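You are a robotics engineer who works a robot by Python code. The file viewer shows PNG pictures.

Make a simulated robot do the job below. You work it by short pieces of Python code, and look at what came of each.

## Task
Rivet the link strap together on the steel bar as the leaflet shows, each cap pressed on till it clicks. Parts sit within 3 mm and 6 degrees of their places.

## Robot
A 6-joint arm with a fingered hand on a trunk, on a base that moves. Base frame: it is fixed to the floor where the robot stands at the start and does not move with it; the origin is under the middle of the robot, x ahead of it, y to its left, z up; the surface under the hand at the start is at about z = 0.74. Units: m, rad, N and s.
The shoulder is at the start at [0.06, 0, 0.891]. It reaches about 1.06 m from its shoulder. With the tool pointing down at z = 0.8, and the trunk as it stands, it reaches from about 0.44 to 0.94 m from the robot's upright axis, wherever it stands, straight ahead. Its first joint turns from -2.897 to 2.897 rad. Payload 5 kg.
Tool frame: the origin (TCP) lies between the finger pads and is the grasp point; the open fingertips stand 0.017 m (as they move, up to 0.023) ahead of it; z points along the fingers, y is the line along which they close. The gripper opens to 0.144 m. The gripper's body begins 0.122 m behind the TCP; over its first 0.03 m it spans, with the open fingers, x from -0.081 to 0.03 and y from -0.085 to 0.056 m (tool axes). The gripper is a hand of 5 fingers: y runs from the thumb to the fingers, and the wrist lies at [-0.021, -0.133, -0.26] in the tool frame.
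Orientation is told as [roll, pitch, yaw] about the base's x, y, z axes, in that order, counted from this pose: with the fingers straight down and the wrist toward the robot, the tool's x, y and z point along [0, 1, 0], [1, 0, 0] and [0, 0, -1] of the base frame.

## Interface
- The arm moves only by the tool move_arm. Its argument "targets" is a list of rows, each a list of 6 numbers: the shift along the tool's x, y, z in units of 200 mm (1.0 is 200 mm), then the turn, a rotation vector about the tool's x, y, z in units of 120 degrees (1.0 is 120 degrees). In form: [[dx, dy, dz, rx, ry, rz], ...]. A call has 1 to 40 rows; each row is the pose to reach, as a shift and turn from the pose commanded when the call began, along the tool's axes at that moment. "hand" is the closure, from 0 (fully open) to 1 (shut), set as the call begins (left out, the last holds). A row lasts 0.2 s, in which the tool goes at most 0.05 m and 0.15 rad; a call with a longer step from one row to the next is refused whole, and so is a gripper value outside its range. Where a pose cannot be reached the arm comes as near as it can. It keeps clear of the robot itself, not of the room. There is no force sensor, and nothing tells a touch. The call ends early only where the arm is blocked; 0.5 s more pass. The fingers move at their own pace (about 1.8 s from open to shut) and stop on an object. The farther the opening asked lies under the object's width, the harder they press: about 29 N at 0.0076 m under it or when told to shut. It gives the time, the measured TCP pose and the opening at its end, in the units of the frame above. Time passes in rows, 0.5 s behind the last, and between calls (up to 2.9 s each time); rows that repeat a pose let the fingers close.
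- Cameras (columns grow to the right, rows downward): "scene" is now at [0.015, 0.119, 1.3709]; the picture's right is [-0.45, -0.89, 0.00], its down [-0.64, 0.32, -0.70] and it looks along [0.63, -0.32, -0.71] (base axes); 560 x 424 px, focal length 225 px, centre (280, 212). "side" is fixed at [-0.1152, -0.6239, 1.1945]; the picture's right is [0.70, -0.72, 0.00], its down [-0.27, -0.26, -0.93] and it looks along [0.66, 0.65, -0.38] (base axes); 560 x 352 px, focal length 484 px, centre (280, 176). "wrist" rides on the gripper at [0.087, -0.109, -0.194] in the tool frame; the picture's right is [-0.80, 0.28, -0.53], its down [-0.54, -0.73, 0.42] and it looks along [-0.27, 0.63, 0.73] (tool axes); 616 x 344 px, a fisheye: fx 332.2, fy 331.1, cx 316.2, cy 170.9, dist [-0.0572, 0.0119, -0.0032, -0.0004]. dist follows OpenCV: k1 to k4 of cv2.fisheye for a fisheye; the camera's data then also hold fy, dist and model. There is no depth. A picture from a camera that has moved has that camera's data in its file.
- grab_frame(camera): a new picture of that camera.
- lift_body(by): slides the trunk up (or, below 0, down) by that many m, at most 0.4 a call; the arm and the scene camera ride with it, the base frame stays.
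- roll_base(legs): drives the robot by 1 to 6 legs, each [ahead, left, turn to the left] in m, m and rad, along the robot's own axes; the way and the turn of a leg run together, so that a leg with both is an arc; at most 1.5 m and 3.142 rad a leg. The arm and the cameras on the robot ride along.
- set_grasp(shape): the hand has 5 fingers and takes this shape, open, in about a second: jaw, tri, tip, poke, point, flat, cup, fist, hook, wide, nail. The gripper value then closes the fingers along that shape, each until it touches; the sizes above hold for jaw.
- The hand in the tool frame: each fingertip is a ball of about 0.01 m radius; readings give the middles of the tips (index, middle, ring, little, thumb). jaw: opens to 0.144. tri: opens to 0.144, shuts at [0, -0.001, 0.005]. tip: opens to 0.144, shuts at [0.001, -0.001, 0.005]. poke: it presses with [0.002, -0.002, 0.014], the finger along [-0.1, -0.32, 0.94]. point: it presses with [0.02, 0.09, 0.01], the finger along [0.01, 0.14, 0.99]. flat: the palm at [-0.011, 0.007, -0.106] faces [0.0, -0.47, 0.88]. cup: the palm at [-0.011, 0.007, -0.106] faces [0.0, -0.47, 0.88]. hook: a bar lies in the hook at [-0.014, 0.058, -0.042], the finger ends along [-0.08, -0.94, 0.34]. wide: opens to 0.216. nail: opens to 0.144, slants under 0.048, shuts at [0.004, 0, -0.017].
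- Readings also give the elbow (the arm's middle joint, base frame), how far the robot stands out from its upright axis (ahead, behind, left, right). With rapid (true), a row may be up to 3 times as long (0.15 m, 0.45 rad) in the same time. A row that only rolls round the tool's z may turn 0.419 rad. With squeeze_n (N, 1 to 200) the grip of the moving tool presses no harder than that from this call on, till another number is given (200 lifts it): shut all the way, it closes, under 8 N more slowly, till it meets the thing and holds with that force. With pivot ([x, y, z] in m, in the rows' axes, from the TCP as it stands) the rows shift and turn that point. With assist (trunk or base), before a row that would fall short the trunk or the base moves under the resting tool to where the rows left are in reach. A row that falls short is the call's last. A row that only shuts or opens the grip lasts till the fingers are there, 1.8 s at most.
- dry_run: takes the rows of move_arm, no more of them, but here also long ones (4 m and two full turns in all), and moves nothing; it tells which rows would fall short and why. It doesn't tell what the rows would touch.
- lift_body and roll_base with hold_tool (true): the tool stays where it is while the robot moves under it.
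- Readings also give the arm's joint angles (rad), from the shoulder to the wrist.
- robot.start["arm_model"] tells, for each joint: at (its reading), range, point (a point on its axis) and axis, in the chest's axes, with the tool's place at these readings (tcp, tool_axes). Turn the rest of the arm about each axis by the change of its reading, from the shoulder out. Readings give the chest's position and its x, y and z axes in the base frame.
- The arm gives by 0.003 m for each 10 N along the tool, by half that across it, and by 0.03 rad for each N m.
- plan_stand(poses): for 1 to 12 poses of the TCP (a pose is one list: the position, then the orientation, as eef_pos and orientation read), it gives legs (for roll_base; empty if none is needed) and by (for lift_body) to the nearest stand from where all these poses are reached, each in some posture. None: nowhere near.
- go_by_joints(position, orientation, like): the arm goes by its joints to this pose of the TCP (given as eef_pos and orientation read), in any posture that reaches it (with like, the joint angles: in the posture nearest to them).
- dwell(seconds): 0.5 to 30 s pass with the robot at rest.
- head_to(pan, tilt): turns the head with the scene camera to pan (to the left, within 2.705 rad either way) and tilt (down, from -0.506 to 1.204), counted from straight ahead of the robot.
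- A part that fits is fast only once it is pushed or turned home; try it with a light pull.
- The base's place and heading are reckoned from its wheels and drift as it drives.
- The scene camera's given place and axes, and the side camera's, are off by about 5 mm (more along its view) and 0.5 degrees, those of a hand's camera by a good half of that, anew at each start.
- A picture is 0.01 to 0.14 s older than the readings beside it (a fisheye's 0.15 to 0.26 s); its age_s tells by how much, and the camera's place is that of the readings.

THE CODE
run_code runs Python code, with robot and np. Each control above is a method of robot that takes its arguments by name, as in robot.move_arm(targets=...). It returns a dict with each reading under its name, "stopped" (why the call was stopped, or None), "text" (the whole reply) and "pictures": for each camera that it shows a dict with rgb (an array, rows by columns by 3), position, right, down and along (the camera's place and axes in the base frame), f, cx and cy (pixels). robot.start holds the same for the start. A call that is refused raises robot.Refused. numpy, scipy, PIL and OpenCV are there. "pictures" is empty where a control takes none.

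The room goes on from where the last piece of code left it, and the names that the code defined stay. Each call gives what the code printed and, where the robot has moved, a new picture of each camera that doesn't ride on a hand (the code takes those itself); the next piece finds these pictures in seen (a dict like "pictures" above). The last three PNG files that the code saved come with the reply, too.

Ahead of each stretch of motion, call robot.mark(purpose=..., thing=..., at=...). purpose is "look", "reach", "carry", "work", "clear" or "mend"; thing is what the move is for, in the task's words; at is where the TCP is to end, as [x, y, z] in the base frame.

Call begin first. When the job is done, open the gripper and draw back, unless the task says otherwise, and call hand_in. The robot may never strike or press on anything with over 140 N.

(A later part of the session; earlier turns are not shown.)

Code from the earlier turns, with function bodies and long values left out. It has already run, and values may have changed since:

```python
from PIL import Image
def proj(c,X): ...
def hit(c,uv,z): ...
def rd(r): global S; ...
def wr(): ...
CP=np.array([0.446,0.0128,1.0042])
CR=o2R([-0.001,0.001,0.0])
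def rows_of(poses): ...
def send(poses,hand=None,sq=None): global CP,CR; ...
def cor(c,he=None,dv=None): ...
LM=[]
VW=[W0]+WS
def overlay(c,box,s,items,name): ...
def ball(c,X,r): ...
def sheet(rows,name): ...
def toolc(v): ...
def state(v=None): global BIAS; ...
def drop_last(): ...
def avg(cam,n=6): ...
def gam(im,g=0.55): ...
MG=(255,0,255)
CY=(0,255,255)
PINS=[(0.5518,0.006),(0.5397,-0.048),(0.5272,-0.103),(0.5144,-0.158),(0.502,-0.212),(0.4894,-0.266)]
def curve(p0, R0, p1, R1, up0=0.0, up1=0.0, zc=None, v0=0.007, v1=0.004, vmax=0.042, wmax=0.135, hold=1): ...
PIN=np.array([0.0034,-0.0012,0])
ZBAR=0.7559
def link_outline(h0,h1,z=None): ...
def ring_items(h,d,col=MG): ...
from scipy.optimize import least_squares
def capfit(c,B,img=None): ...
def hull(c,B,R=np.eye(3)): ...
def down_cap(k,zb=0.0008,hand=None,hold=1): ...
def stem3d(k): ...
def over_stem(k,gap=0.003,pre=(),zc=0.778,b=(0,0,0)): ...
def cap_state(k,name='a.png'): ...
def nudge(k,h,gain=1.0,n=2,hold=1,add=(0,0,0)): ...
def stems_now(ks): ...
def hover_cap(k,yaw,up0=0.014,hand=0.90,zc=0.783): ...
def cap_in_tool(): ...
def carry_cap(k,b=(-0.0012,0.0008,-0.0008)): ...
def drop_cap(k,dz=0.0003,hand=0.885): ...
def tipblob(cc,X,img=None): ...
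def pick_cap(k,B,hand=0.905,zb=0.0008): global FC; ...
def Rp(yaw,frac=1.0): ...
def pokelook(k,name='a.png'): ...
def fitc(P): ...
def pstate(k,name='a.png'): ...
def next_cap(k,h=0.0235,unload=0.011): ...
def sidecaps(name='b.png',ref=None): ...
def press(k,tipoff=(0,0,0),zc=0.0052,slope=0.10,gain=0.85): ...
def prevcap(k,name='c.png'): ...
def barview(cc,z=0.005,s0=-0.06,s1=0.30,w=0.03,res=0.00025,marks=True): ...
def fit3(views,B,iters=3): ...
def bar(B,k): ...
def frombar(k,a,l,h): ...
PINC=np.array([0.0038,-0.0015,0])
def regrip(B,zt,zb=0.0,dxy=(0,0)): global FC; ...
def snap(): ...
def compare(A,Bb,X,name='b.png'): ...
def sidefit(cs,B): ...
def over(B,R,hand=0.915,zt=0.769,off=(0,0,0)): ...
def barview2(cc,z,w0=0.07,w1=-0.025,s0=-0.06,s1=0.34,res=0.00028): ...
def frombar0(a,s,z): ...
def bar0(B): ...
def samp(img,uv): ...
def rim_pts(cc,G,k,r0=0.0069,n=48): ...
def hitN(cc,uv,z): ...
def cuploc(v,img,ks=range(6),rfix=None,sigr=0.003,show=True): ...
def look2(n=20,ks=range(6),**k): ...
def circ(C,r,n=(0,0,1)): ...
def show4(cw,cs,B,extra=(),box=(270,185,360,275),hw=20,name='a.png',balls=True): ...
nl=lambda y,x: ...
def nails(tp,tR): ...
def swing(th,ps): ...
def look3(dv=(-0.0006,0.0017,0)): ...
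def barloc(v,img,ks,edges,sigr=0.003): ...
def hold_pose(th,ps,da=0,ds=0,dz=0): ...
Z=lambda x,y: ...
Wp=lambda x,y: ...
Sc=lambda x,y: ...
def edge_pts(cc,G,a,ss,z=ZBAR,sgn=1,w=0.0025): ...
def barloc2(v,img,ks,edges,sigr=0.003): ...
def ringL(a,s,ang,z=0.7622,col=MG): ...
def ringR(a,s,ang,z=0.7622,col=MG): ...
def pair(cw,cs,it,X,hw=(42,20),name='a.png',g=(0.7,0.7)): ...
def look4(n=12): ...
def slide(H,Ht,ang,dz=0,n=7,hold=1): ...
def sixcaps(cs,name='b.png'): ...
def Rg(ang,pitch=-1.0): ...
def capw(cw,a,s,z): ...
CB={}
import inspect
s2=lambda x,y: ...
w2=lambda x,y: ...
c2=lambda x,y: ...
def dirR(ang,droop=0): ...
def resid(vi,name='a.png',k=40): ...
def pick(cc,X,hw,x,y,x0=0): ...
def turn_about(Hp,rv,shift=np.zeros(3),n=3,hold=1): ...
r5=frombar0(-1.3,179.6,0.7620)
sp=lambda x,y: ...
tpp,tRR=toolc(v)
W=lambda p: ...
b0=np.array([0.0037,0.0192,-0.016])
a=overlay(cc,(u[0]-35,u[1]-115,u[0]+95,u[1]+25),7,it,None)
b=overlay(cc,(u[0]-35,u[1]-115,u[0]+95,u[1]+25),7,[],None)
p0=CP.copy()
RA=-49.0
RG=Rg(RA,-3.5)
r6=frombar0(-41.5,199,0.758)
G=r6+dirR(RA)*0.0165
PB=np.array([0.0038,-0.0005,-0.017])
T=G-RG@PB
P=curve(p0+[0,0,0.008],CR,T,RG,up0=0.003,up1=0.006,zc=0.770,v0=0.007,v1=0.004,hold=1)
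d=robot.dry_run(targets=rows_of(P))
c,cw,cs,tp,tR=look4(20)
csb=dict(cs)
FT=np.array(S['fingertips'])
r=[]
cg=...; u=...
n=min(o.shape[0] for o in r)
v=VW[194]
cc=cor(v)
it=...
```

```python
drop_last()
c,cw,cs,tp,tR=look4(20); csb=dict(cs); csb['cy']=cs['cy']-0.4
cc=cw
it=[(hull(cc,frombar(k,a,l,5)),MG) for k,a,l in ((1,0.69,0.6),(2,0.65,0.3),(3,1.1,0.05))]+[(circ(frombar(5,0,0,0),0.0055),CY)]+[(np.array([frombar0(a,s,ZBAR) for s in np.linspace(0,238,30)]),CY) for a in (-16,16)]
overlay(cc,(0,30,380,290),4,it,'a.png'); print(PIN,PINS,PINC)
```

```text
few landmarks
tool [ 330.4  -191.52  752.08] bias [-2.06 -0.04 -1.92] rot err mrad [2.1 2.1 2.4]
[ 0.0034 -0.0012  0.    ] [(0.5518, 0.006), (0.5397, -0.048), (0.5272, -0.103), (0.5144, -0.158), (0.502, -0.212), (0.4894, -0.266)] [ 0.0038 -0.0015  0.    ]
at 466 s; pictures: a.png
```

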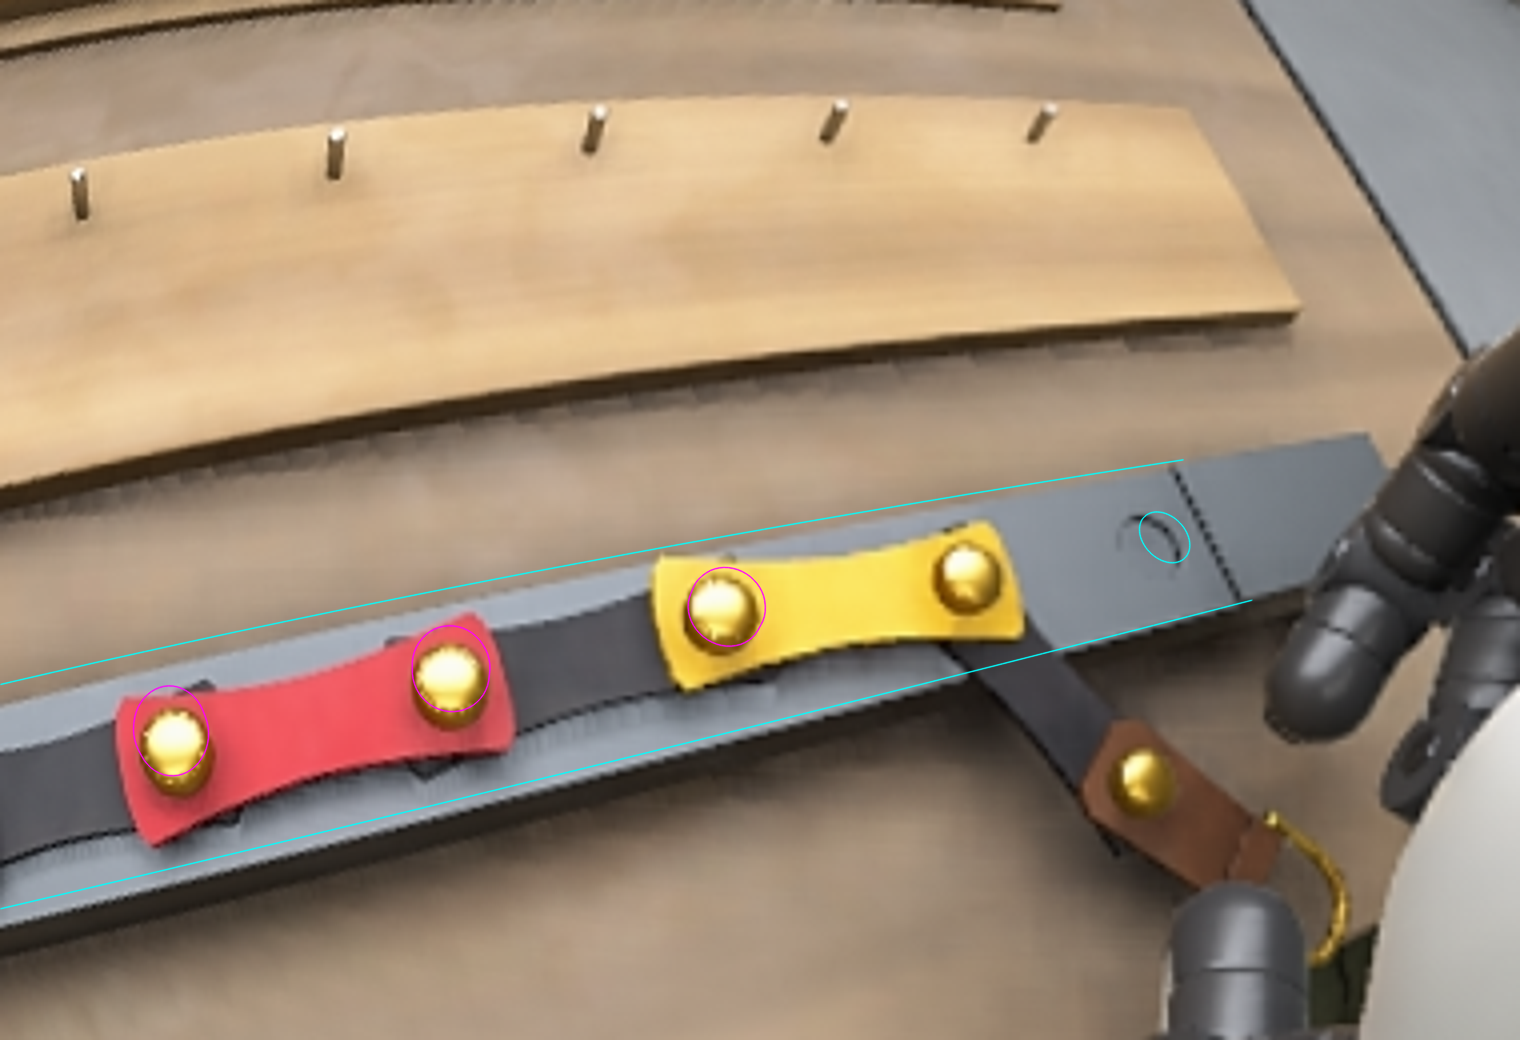

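```python
drop_last(); rd(robot.dwell(seconds=0.5))
c,cw,cs,tp,tR=look4(20); csb=dict(cs); csb['cy']=cs['cy']-0.4
cc=cw
it=[(hull(cc,frombar(k,a,l,5)),MG) for k,a,l in ((1,0.69,0.6),(2,0.65,0.3),(3,1.1,0.05))]+[(circ(frombar(5,0,0,0),0.0055),CY)]+[(np.array([frombar0(a,s,ZBAR) for s in np.linspace(0,238,30)]),CY) for a in (-16,16)]
overlay(cc,(0,30,380,290),4,it,'a.png')
```

```text
view 194 n 25 + 0 dv [ 0.78 -0.72 -0.04  0.18 -0.49 -0.42] med px 0.46 
tool [ 331.23 -192.13  752.55] bias [-1.23 -0.65 -1.45] rot err mrad [2.  2.3 1.7]
at 467 s; pictures: scene, side, a.png
```

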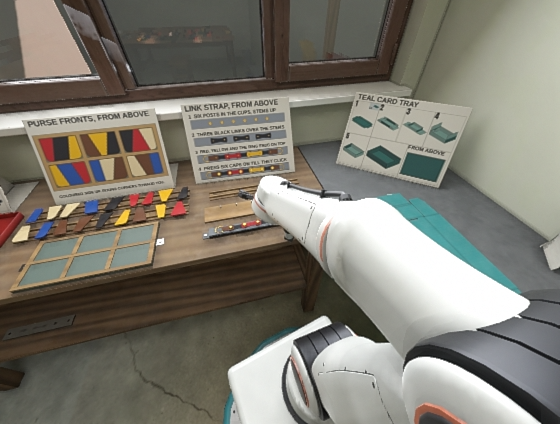

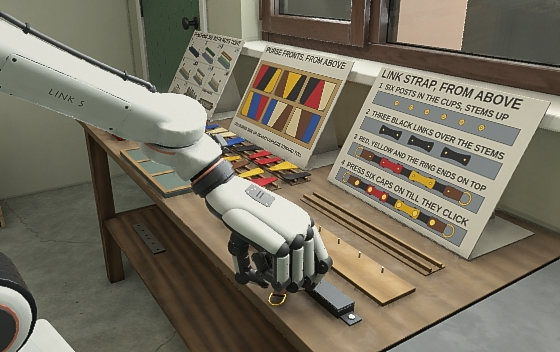

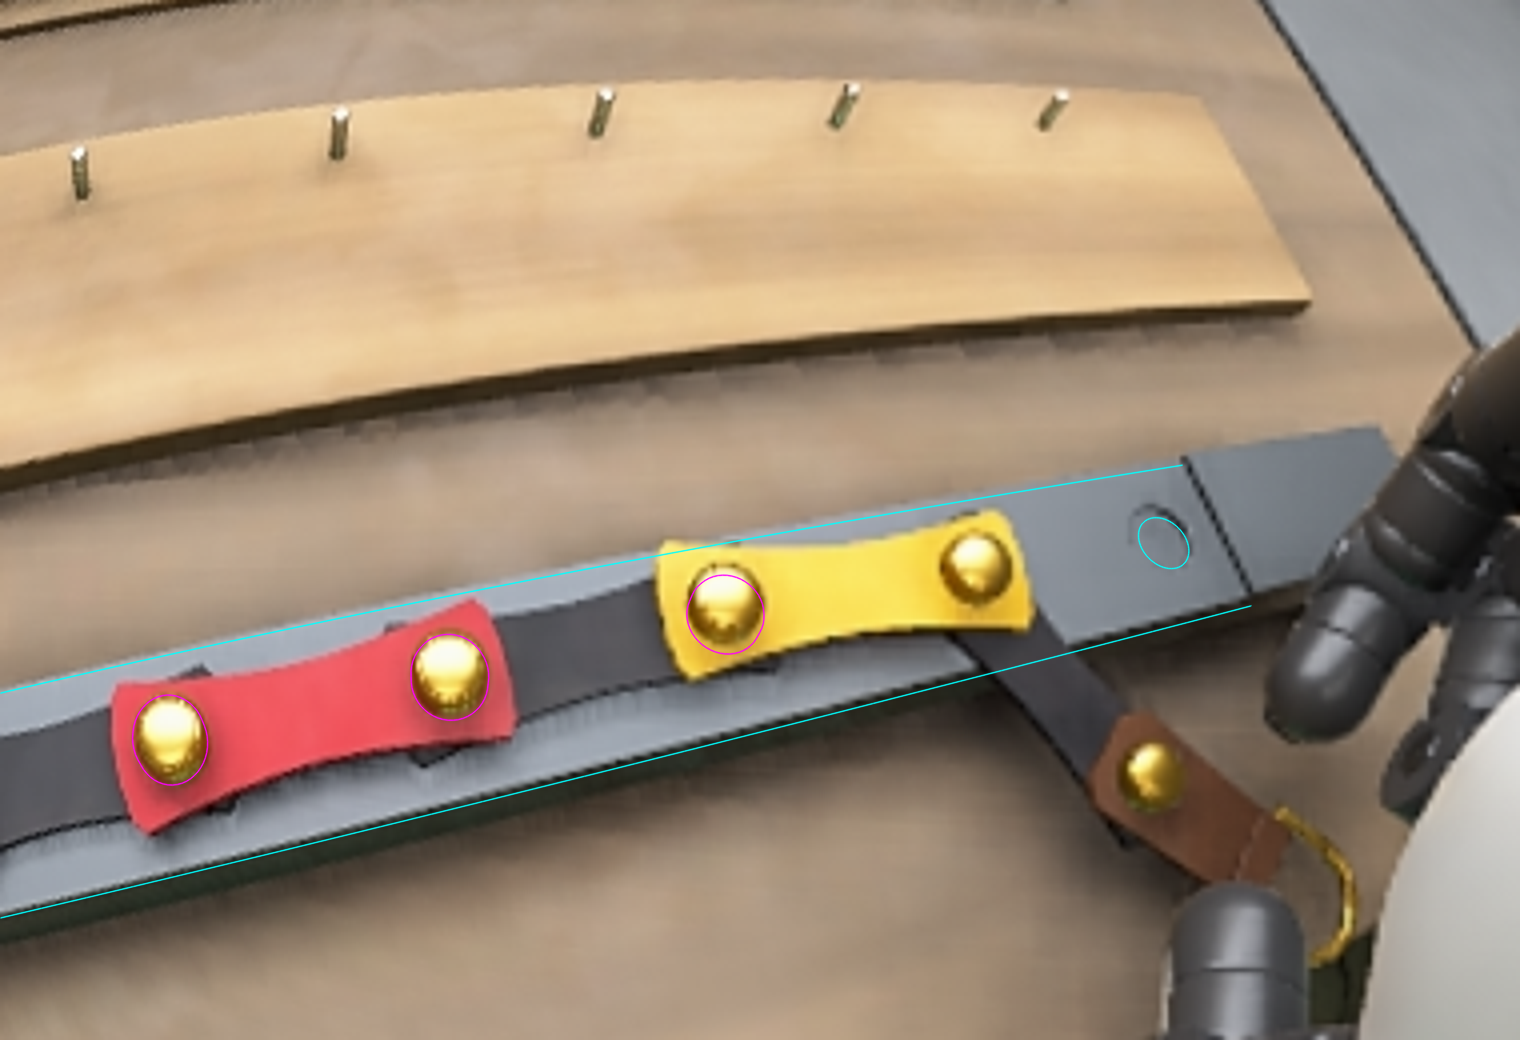

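```python
CREF={0:frombar(0,-0.25,0.6,5),1:frombar(1,0.6,0.5,5),2:frombar(2,0.6,0.25,5),3:frombar(3,0.9,0.1,5)}
def relocate(ks=(1,2,3),extra=(),wl=0.35):
    global tp,tR,cw
    v=VW[-1]; vi=len(VW)-1; rgb=cw['rgb']; X=[];uv=[];w=[]
    for k in ks:
        u=proj(cw,CREF[k])
        if not(12<u[0]<604 and 12<u[1]<332): continue
        B=CREF[k]
        for i in range(3): B,n,e=capfit(cw,B)
        if n>30: X.append(CREF[k]+[0,0,.002]); uv.append(proj(cw,B+[0,0,.002])); w.append(1.0)
    for x,u in extra: X.append(x); uv.append(u); w.append(0.8)
    nk=len(X)
    for l in LM:
        if vi in l['o'] and 'sd' in l and not l.get('dead') and len(l['o'])>3 and np.linalg.norm(proj(cw,l['X'])-l['o'][vi])<0.8: X.append(l['X']); uv.append(l['o'][vi]); w.append(wl)
    X=np.array(X);uv=np.array(uv);w=np.array(w)[:,None]; sig=np.r_[[0.0008]*3,[0.0015]*3]
    g=least_squares(lambda d:np.r_[(w*(proj(cor(v,None,d*1e-3),X)-uv)/0.25).ravel(),d*1e-3/sig],v['dv']*1000,loss='soft_l1'); v['dv']=g.x*1e-3
    print('dv',np.round(g.x,2),'res',np.round((proj(cor(v),X)-uv)[:nk],2).tolist())
    cw=dict(cor(v)); cw['rgb']=rgb; tp,tR=state()
# block-step corners: measured in view 190 (good heading) and here
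v=VW[190]; c190=dict(cor(v)); c190['rgb']=gam(v['rgb'],0.5)
u=proj(c190,frombar0(0,232,0.757)).astype(int)
it=[(circ(frombar(5,0,0,0),0.0063),CY),(np.array([frombar0(a,238,ZBAR) for a in (-16,16)]),MG),(np.array([frombar0(a,238,ZBAR+.0025) for a in (-16,16)]),MG)]
a=overlay(c190,(u[0]-30,u[1]-30,u[0]+30,u[1]+30),12,it,None)
relocate()
cg=dict(cw); cg['rgb']=gam(cw['rgb'],0.8); u=proj(cw,frombar0(0,232,0.757)).astype(int)
b=overlay(cg,(u[0]-30,u[1]-30,u[0]+30,u[1]+30),12,it,None); sheet([[a,b]],'b.png')
for z in (0.756,0.758,0.760):
    B,n,e=capw(cw,-41.5,199,z); B5,_,_=capw(cw,0,180,0.7625); print(bar0(B),n,e,bar0(B5),np.linalg.norm(B-B5))
```

```text
dv [ 0.81 -0.5   0.36  0.54 -0.03 -1.66] res [[-0.29, -0.75], [0.03, -0.12], [0.28, 2.38]]
tool [ 331.   -191.82  752.91] bias [-1.46 -0.34 -1.09] rot err mrad [2.4 2.8 0.4]
[-42.25 198.23 756.  ] 19 0.26 [ -0.6  178.82 762.5 ] 0.04640914782226777
[-40.08 200.3  758.  ] 23 0.26 [ -0.6  178.82 762.5 ] 0.04516949328691158
[-42.3  199.45 760.  ] 23 0.26 [ -0.6  178.82 762.5 ] 0.046588867725318464
at 467 s; pictures: b.png
```

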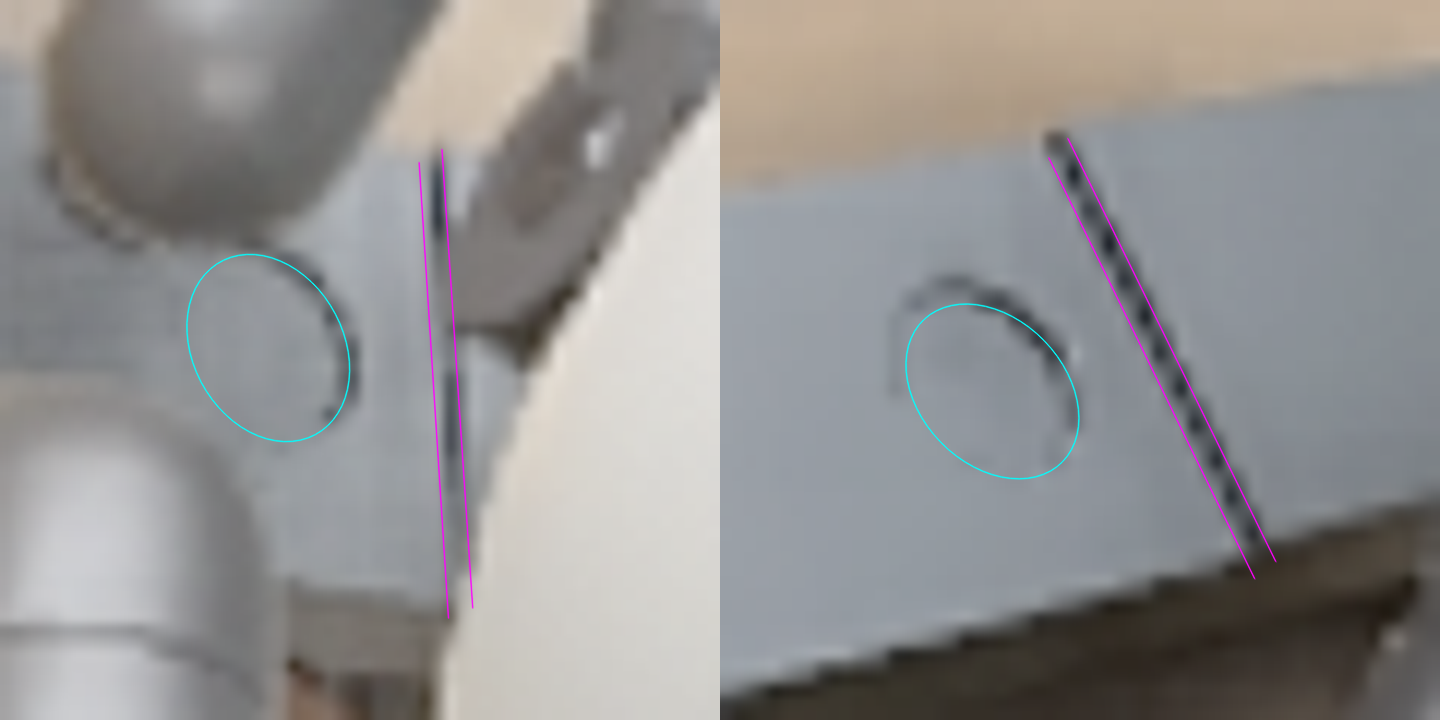

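```python
u=proj(cw,frombar0(0,232,0.757)).astype(int); pp=lambda x,y:np.array([u[0]-30+(x-720+0.5)/12-0.5,u[1]-30+(y+0.5)/12-0.5])
ex=[(frombar0(16,238,ZBAR+0.00125),pp(1055,135)),(frombar0(-16,238,ZBAR+0.00125),pp(1258,545))]
relocate((1,2),ex)
B4,_,_=capw(cw,1,135,0.7612); B5,_,_=capw(cw,0,179,0.7630); print(bar0(B4),bar0(B5))
FT=np.array(S['fingertips']); out=[]
for z,dr,ra in ((0.7575,9,-50),(0.7555,7,-50)):
    ctr=hit(cw,np.array([1151.5/4-0.5,30+776.5/4-0.5]),z+0.002); h=ctr-[0,0,0.002]; print(bar0(h),np.linalg.norm(h-B5)); r=[]
    it=ring_items(h,dirR(ra,dr))+[(link_outline(B5-[0,0,0.0025],h-[0,0,0.0025]),(0,255,0))]
    for cc,hw in ((cw,45),(csb,20)):
        cg=dict(cc); cg['rgb']=gam(cc['rgb'],0.6); u_=proj(cc,frombar0(-52,208,0.756) if cc is cw else frombar0(-62,218,0.754)).astype(int); r.append(overlay(cg,(u_[0]-hw,u_[1]-hw,u_[0]+hw,u_[1]+hw),630/(2*hw),it+[(hull(cc,h),CY)],None))
    out.append(r)
sheet(out,'a.png')
```

```text
dv [ 0.91 -0.26  0.45  1.17  0.03 -5.22] res [[-0.09, -0.62], [0.13, -0.28], [-0.02, 0.36], [0.41, 1.32]]
tool [ 330.55 -191.39  752.9 ] bias [-1.91  0.09 -1.1 ] rot err mrad [ 3.   2.8 -3.1]
[  2.35 134.74 761.2 ] [ -1.17 178.43 763.  ]
[-42.36 196.8  757.5 ] 0.04543626116262222
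[-42.04 198.23 755.5 ] 0.04602879163934102
at 467 s; pictures: a.png
```

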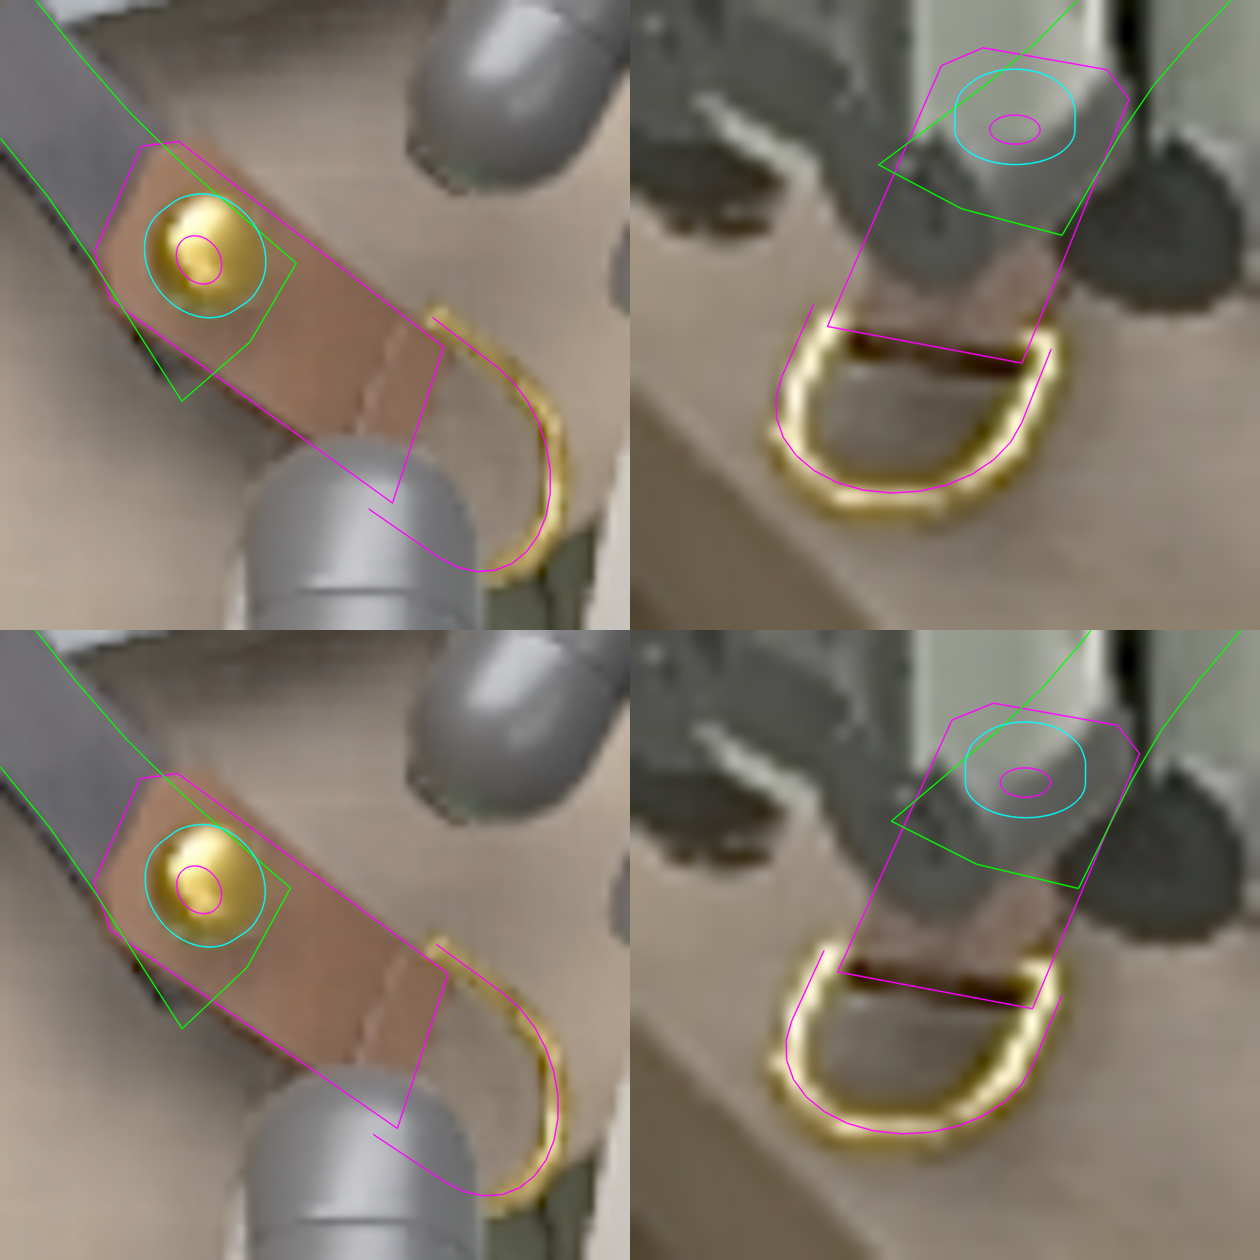

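```python
r6=frombar0(-42.2,197.5,0.7567); RA=-50.3; RG=Rg(RA,-3.5); G=r6+dirR(RA,8)*0.017
T=G-RG@PB; T[2]=0.7400; b=tp-CP; p1=T-b; print('shift',np.round((p1-CP)*1000,1))
p0=CP.copy(); P=[]
for u,fz in ((0.7,0.2),(1,0.5),(1,0.8),(1,1),(1,1)):
    p=p0+(p1-p0)*[u,u,fz]; P.append((p,RG))
robot.mark(purpose='mend',thing='ring end',at=[float(x) for x in p1])
send(P)
c,cw,cs,tp,tR=look4(20); csb=dict(cs); csb['cy']=cs['cy']-0.4
FT=np.array(S['fingertips']); print('balls',bar0(tp+tR@FT[0]),bar0(tp+tR@FT[4]))
def show6(h,ra,dr,B5,X=None,name='a.png',hw=(55,30)):
    FT=np.array(S['fingertips']); r=[]; X=h+dirR(ra)*0.008 if X is None else X
    it=ring_items(h,dirR(ra,dr))+[(link_outline(B5-[0,0,0.0025],h-[0,0,0.0025]),(0,255,0)),(circ(frombar(5,0,0,0),0.0063),CY)]
    for cc,w in zip((cw,csb),hw):
        cg=dict(cc); cg['rgb']=gam(cc['rgb'],0.6); u=proj(cc,X).astype(int); r.append(overlay(cg,(u[0]-w,u[1]-w,u[0]+w,u[1]+w),800/(2*w),it+[(hull(cc,h),CY),(ball(cc,tp+tR@FT[0],0.0091),(255,255,0)),(ball(cc,tp+tR@FT[4],0.0102),(255,255,0))],None))
    n=min(o.shape[0] for o in r); sheet([[o[:n] for o in r]],name)
show6(r6,RA,8,B5)
```

```text
shift [  1.    1.8 -12.9]
t 468.0 cmd [ 0.3335 -0.1897  0.7411] meas-cmd mm [-1.7 -0.6 -1.6] ori [-0.001, -0.06, -1.105] cmd [ 0.    -0.061 -1.105] w 0.0315  
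view 195 n 22 + 0 dv [ 0.14  0.27  0.79  0.31 -0.55  0.28] med px 0.62 
tool [ 333.47 -190.98  741.26] bias [-0.01 -1.27  0.15] rot err mrad [ 1.6  2.5 -1.3]
balls [-36.3  230.22 758.47] [-71.69 188.58 755.97]
at 468 s; pictures: scene, side, a.png
```

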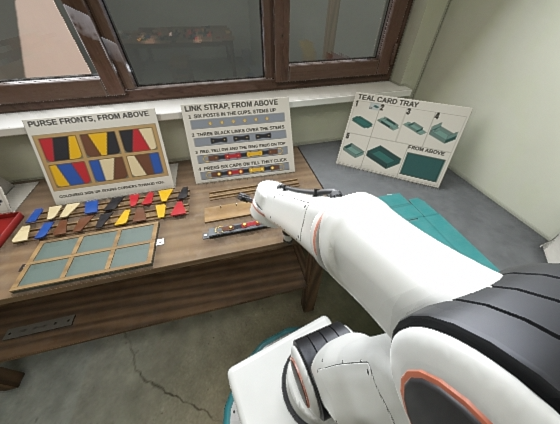

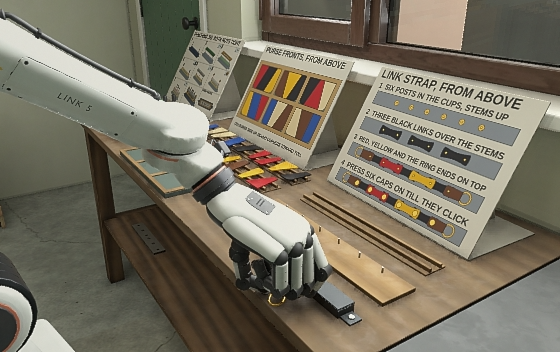

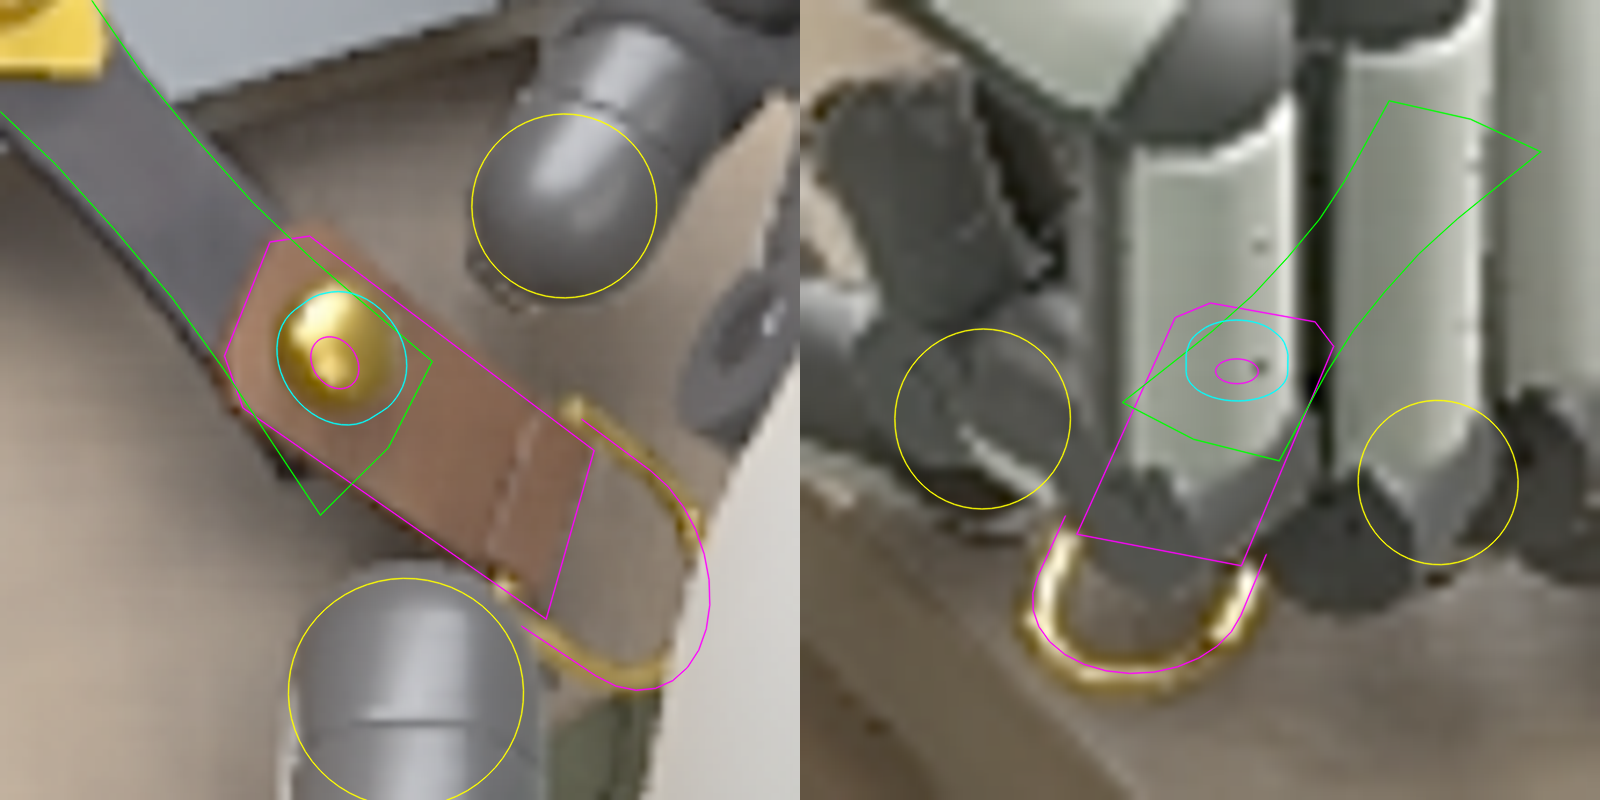

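```python
p1=CP+[0,0,-0.001]
send([(p1,RG),(p1,RG),(p1,RG),(p1,RG)],hand=0.905,sq=4)
c,cw,cs,tp,tR=look4(20); csb=dict(cs); csb['cy']=cs['cy']-0.4
FT=np.array(S['fingertips']); print(FT[0],FT[4],'balls',bar0(tp+tR@FT[0]),bar0(tp+tR@FT[4]))
show6(r6,RA,8,B5)
```

```text
t 469.3 cmd [ 0.3335 -0.1897  0.7401] meas-cmd mm [-1.6 -0.3 -0.7] ori [-0.001, -0.06, -1.105] cmd [ 0.    -0.061 -1.105] w 0.0153  
view 196 n 20 + 0 dv [-0.56  0.58 -0.93  0.81  0.31  0.08] med px 0.45 
tool [ 332.72 -190.2   739.38] bias [-0.76 -0.49 -0.72] rot err mrad [ 2.   2.8 -1.3]
[ 0.0052  0.016  -0.0168] [ 0.0037 -0.0197 -0.0183] balls [-42.25 220.39 757.07] [-66.2  193.83 756.5 ]
at 470 s; pictures: scene, side, a.png
```

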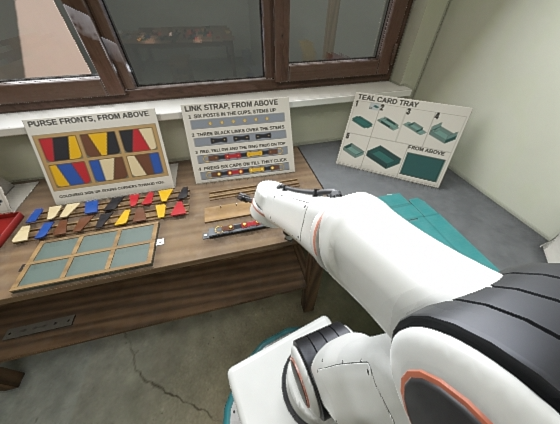

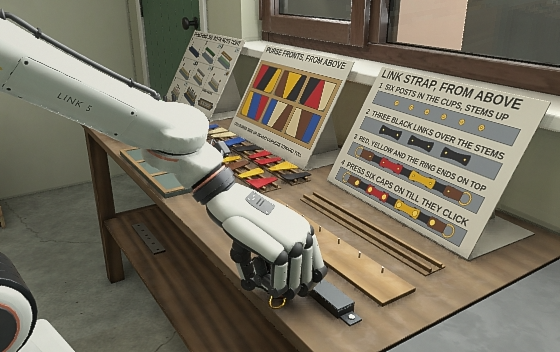

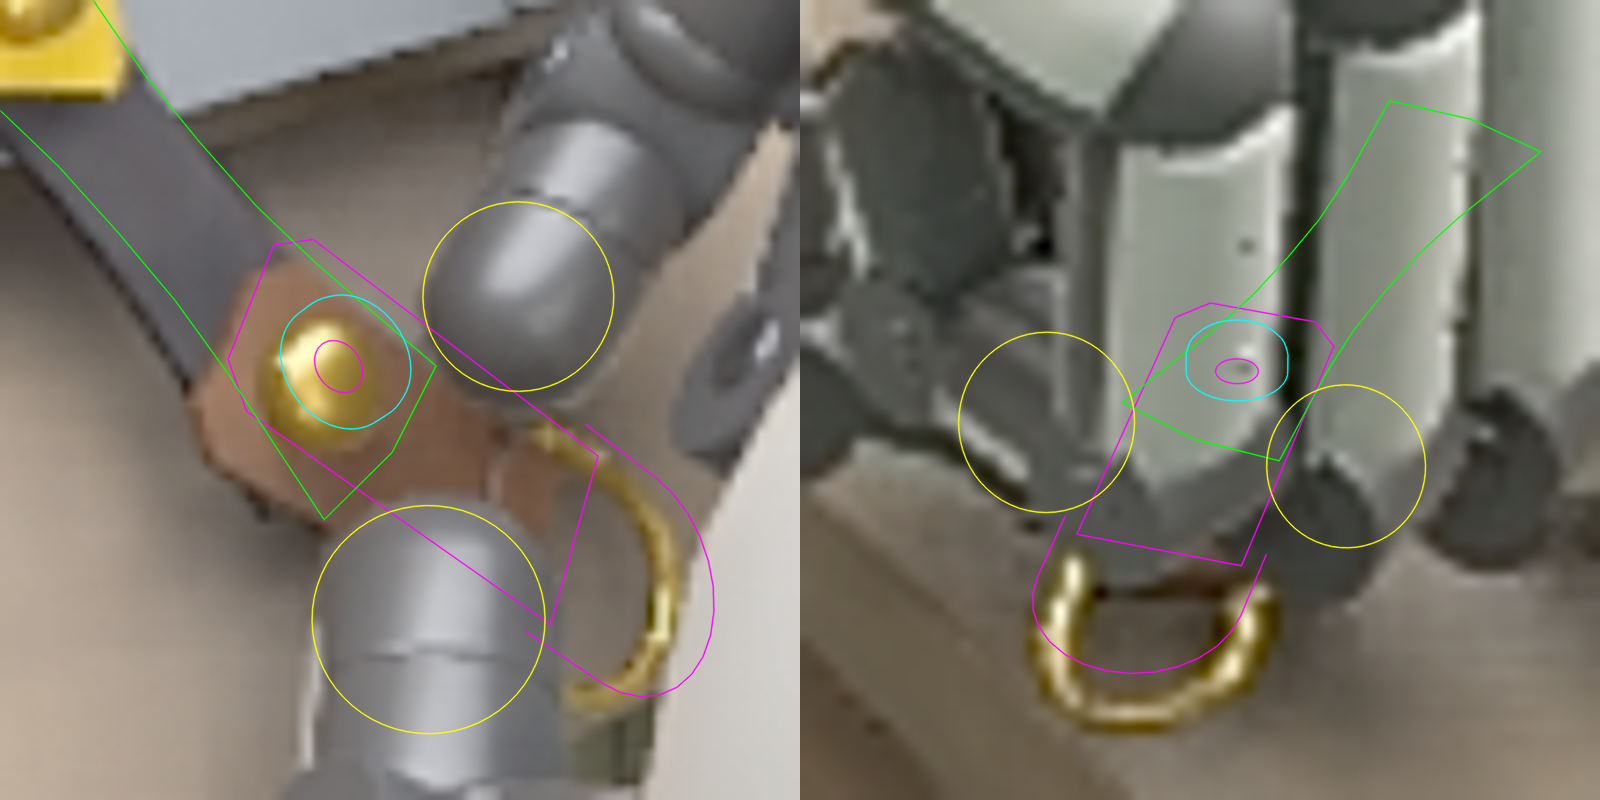

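```python
cw['rgb']=avg('wrist',40)['rgb']; u=proj(cw,frombar0(-52,207,0.752)).astype(int); cg=dict(cw); cg['rgb']=gam(cw['rgb'],0.55)
a=overlay(cg,(u[0]-34,u[1]-34,u[0]+34,u[1]+34),13,[],None)
v=VW[195]; c2_=dict(cor(v)); c2_['rgb']=gam(v['rgb'],0.55); b=overlay(c2_,(u[0]-34,u[1]-34,u[0]+34,u[1]+34),13,[],None)
sheet([[a,b]],'a.png')
u0=proj(cw,r6+dirR(RA)*0.008).astype(int); ctr=np.array([u0[0]-55+(322+0.5)/(800/110)-0.5,u0[1]-55+(385+0.5)/(800/110)-0.5])
for z in (0.751,0.753,0.755): print(bar0(hit(cw,ctr,z+0.002)))
h=hit(cw,ctr,0.7535+0.002)-[0,0,0.002]; B5,_,_=capw(cw,-1,179,0.763); print(bar0(B5))
show6(h,-47,10,B5,name='b.png')
```

```text
[-42.76 197.72 753.  ]
[-43.04 196.2  755.  ]
[-43.31 194.67 757.  ]
[ -2.12 179.03 763.  ]
at 470 s; pictures: a.png, b.png
```

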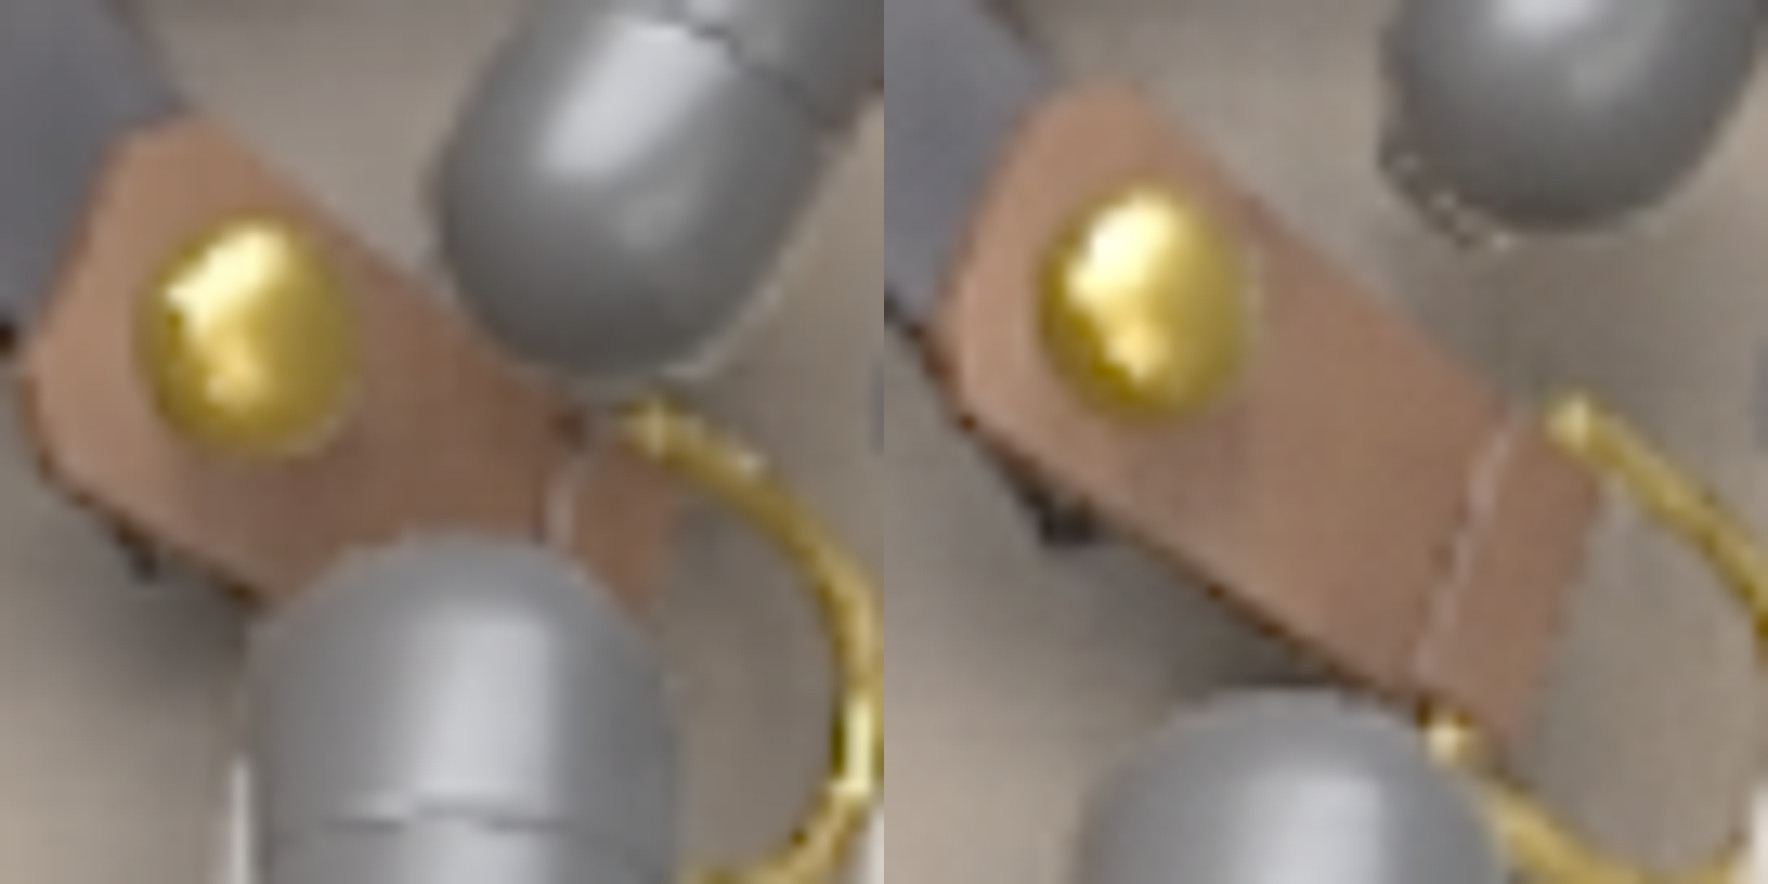

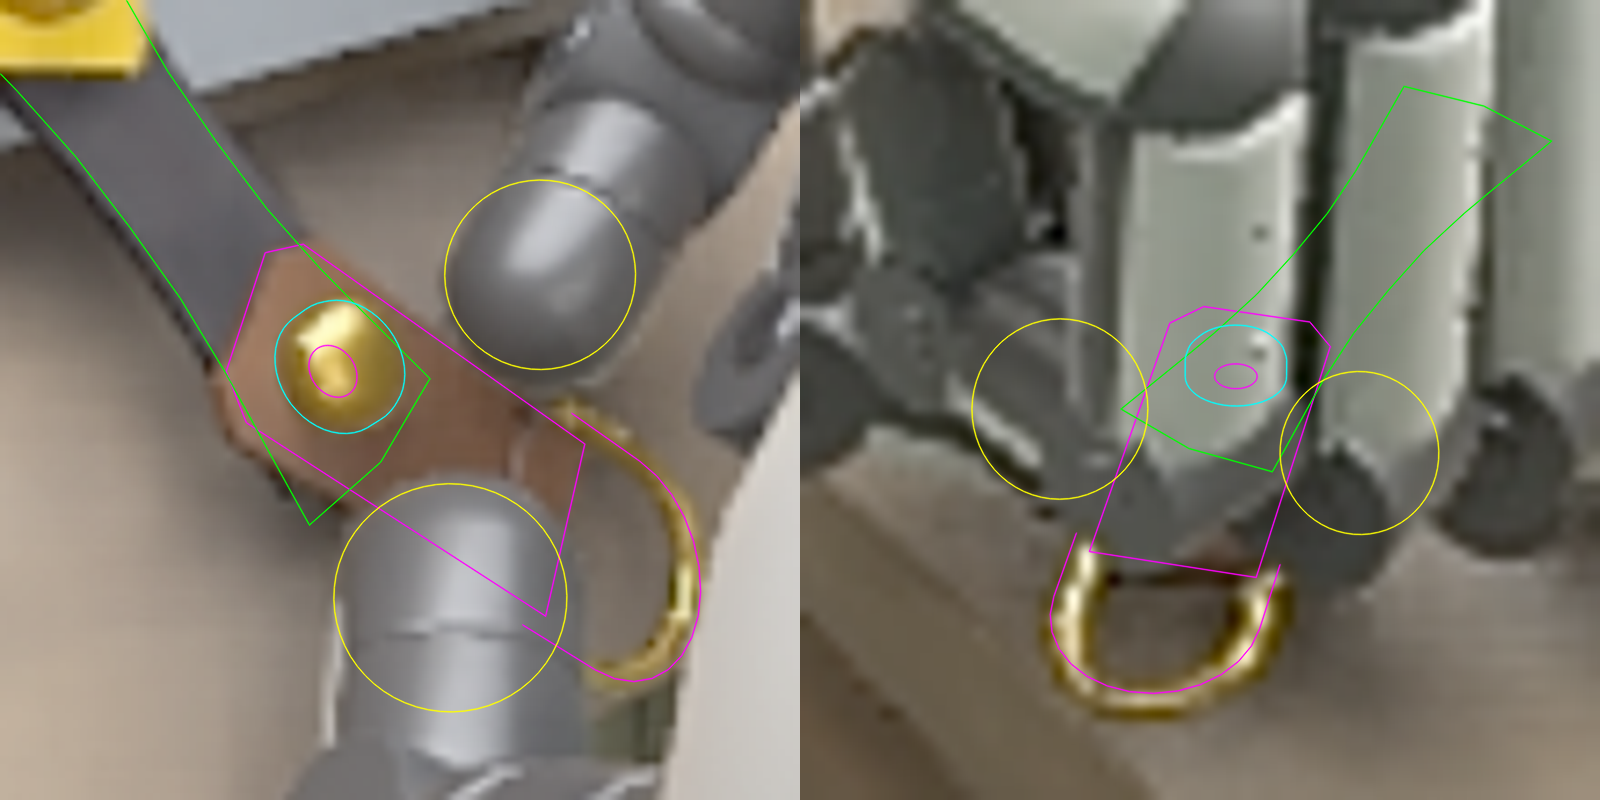

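```python
p0=CP.copy(); P=[(p0+[0,0,z],RG) for z in (0.002,0.006,0.011,0.015,0.0168,0.0168,0.0168)]
robot.mark(purpose='mend',thing='ring end',at=[float(x) for x in P[-1][0]])
send(P)
c,cw,cs,tp,tR=look4(20); csb=dict(cs); csb['cy']=cs['cy']-0.4
FT=np.array(S['fingertips']); print(FT[0],FT[4],'balls',bar0(tp+tR@FT[0]),bar0(tp+tR@FT[4]))
for k,(a,s,z) in {2:(0,90,0.7609),3:(0,135,0.7609),4:(0,180,0.7615)}.items():
    B,n,e=capw(cw,a,s,z); print(k+1,bar0(B),n,e); CB[k]=B
h=frombar0(-42.5,197,0.7655)
show6(h,-48,-2,CB[4],name='a.png',hw=(70,32))
```

```text
t 471.2 cmd [ 0.3335 -0.1897  0.7569] meas-cmd mm [ 0.4 -1.1  1. ] ori [-0.001, -0.06, -1.105] cmd [ 0.    -0.061 -1.105] w 0.013  
view 197 n 25 + 0 dv [-0.88  0.23 -0.29  0.48  0.44  0.72] med px 0.69 
tool [ 333.47 -189.62  757.19] bias [-0.01  0.09  0.28] rot err mrad [ 1.5  2.8 -2.2]
[ 0.0032  0.0173 -0.0158] [ 0.0031 -0.0182 -0.0163] balls [-42.34 221.98 773.96] [-65.02 194.7  772.39]
3 [  0.1   89.71 760.9 ] 40 0.36
4 [  2.18 135.18 760.9 ] 40 0.38
5 [ -0.6  179.27 761.5 ] 40 0.24
at 471 s; pictures: scene, side, a.png
```

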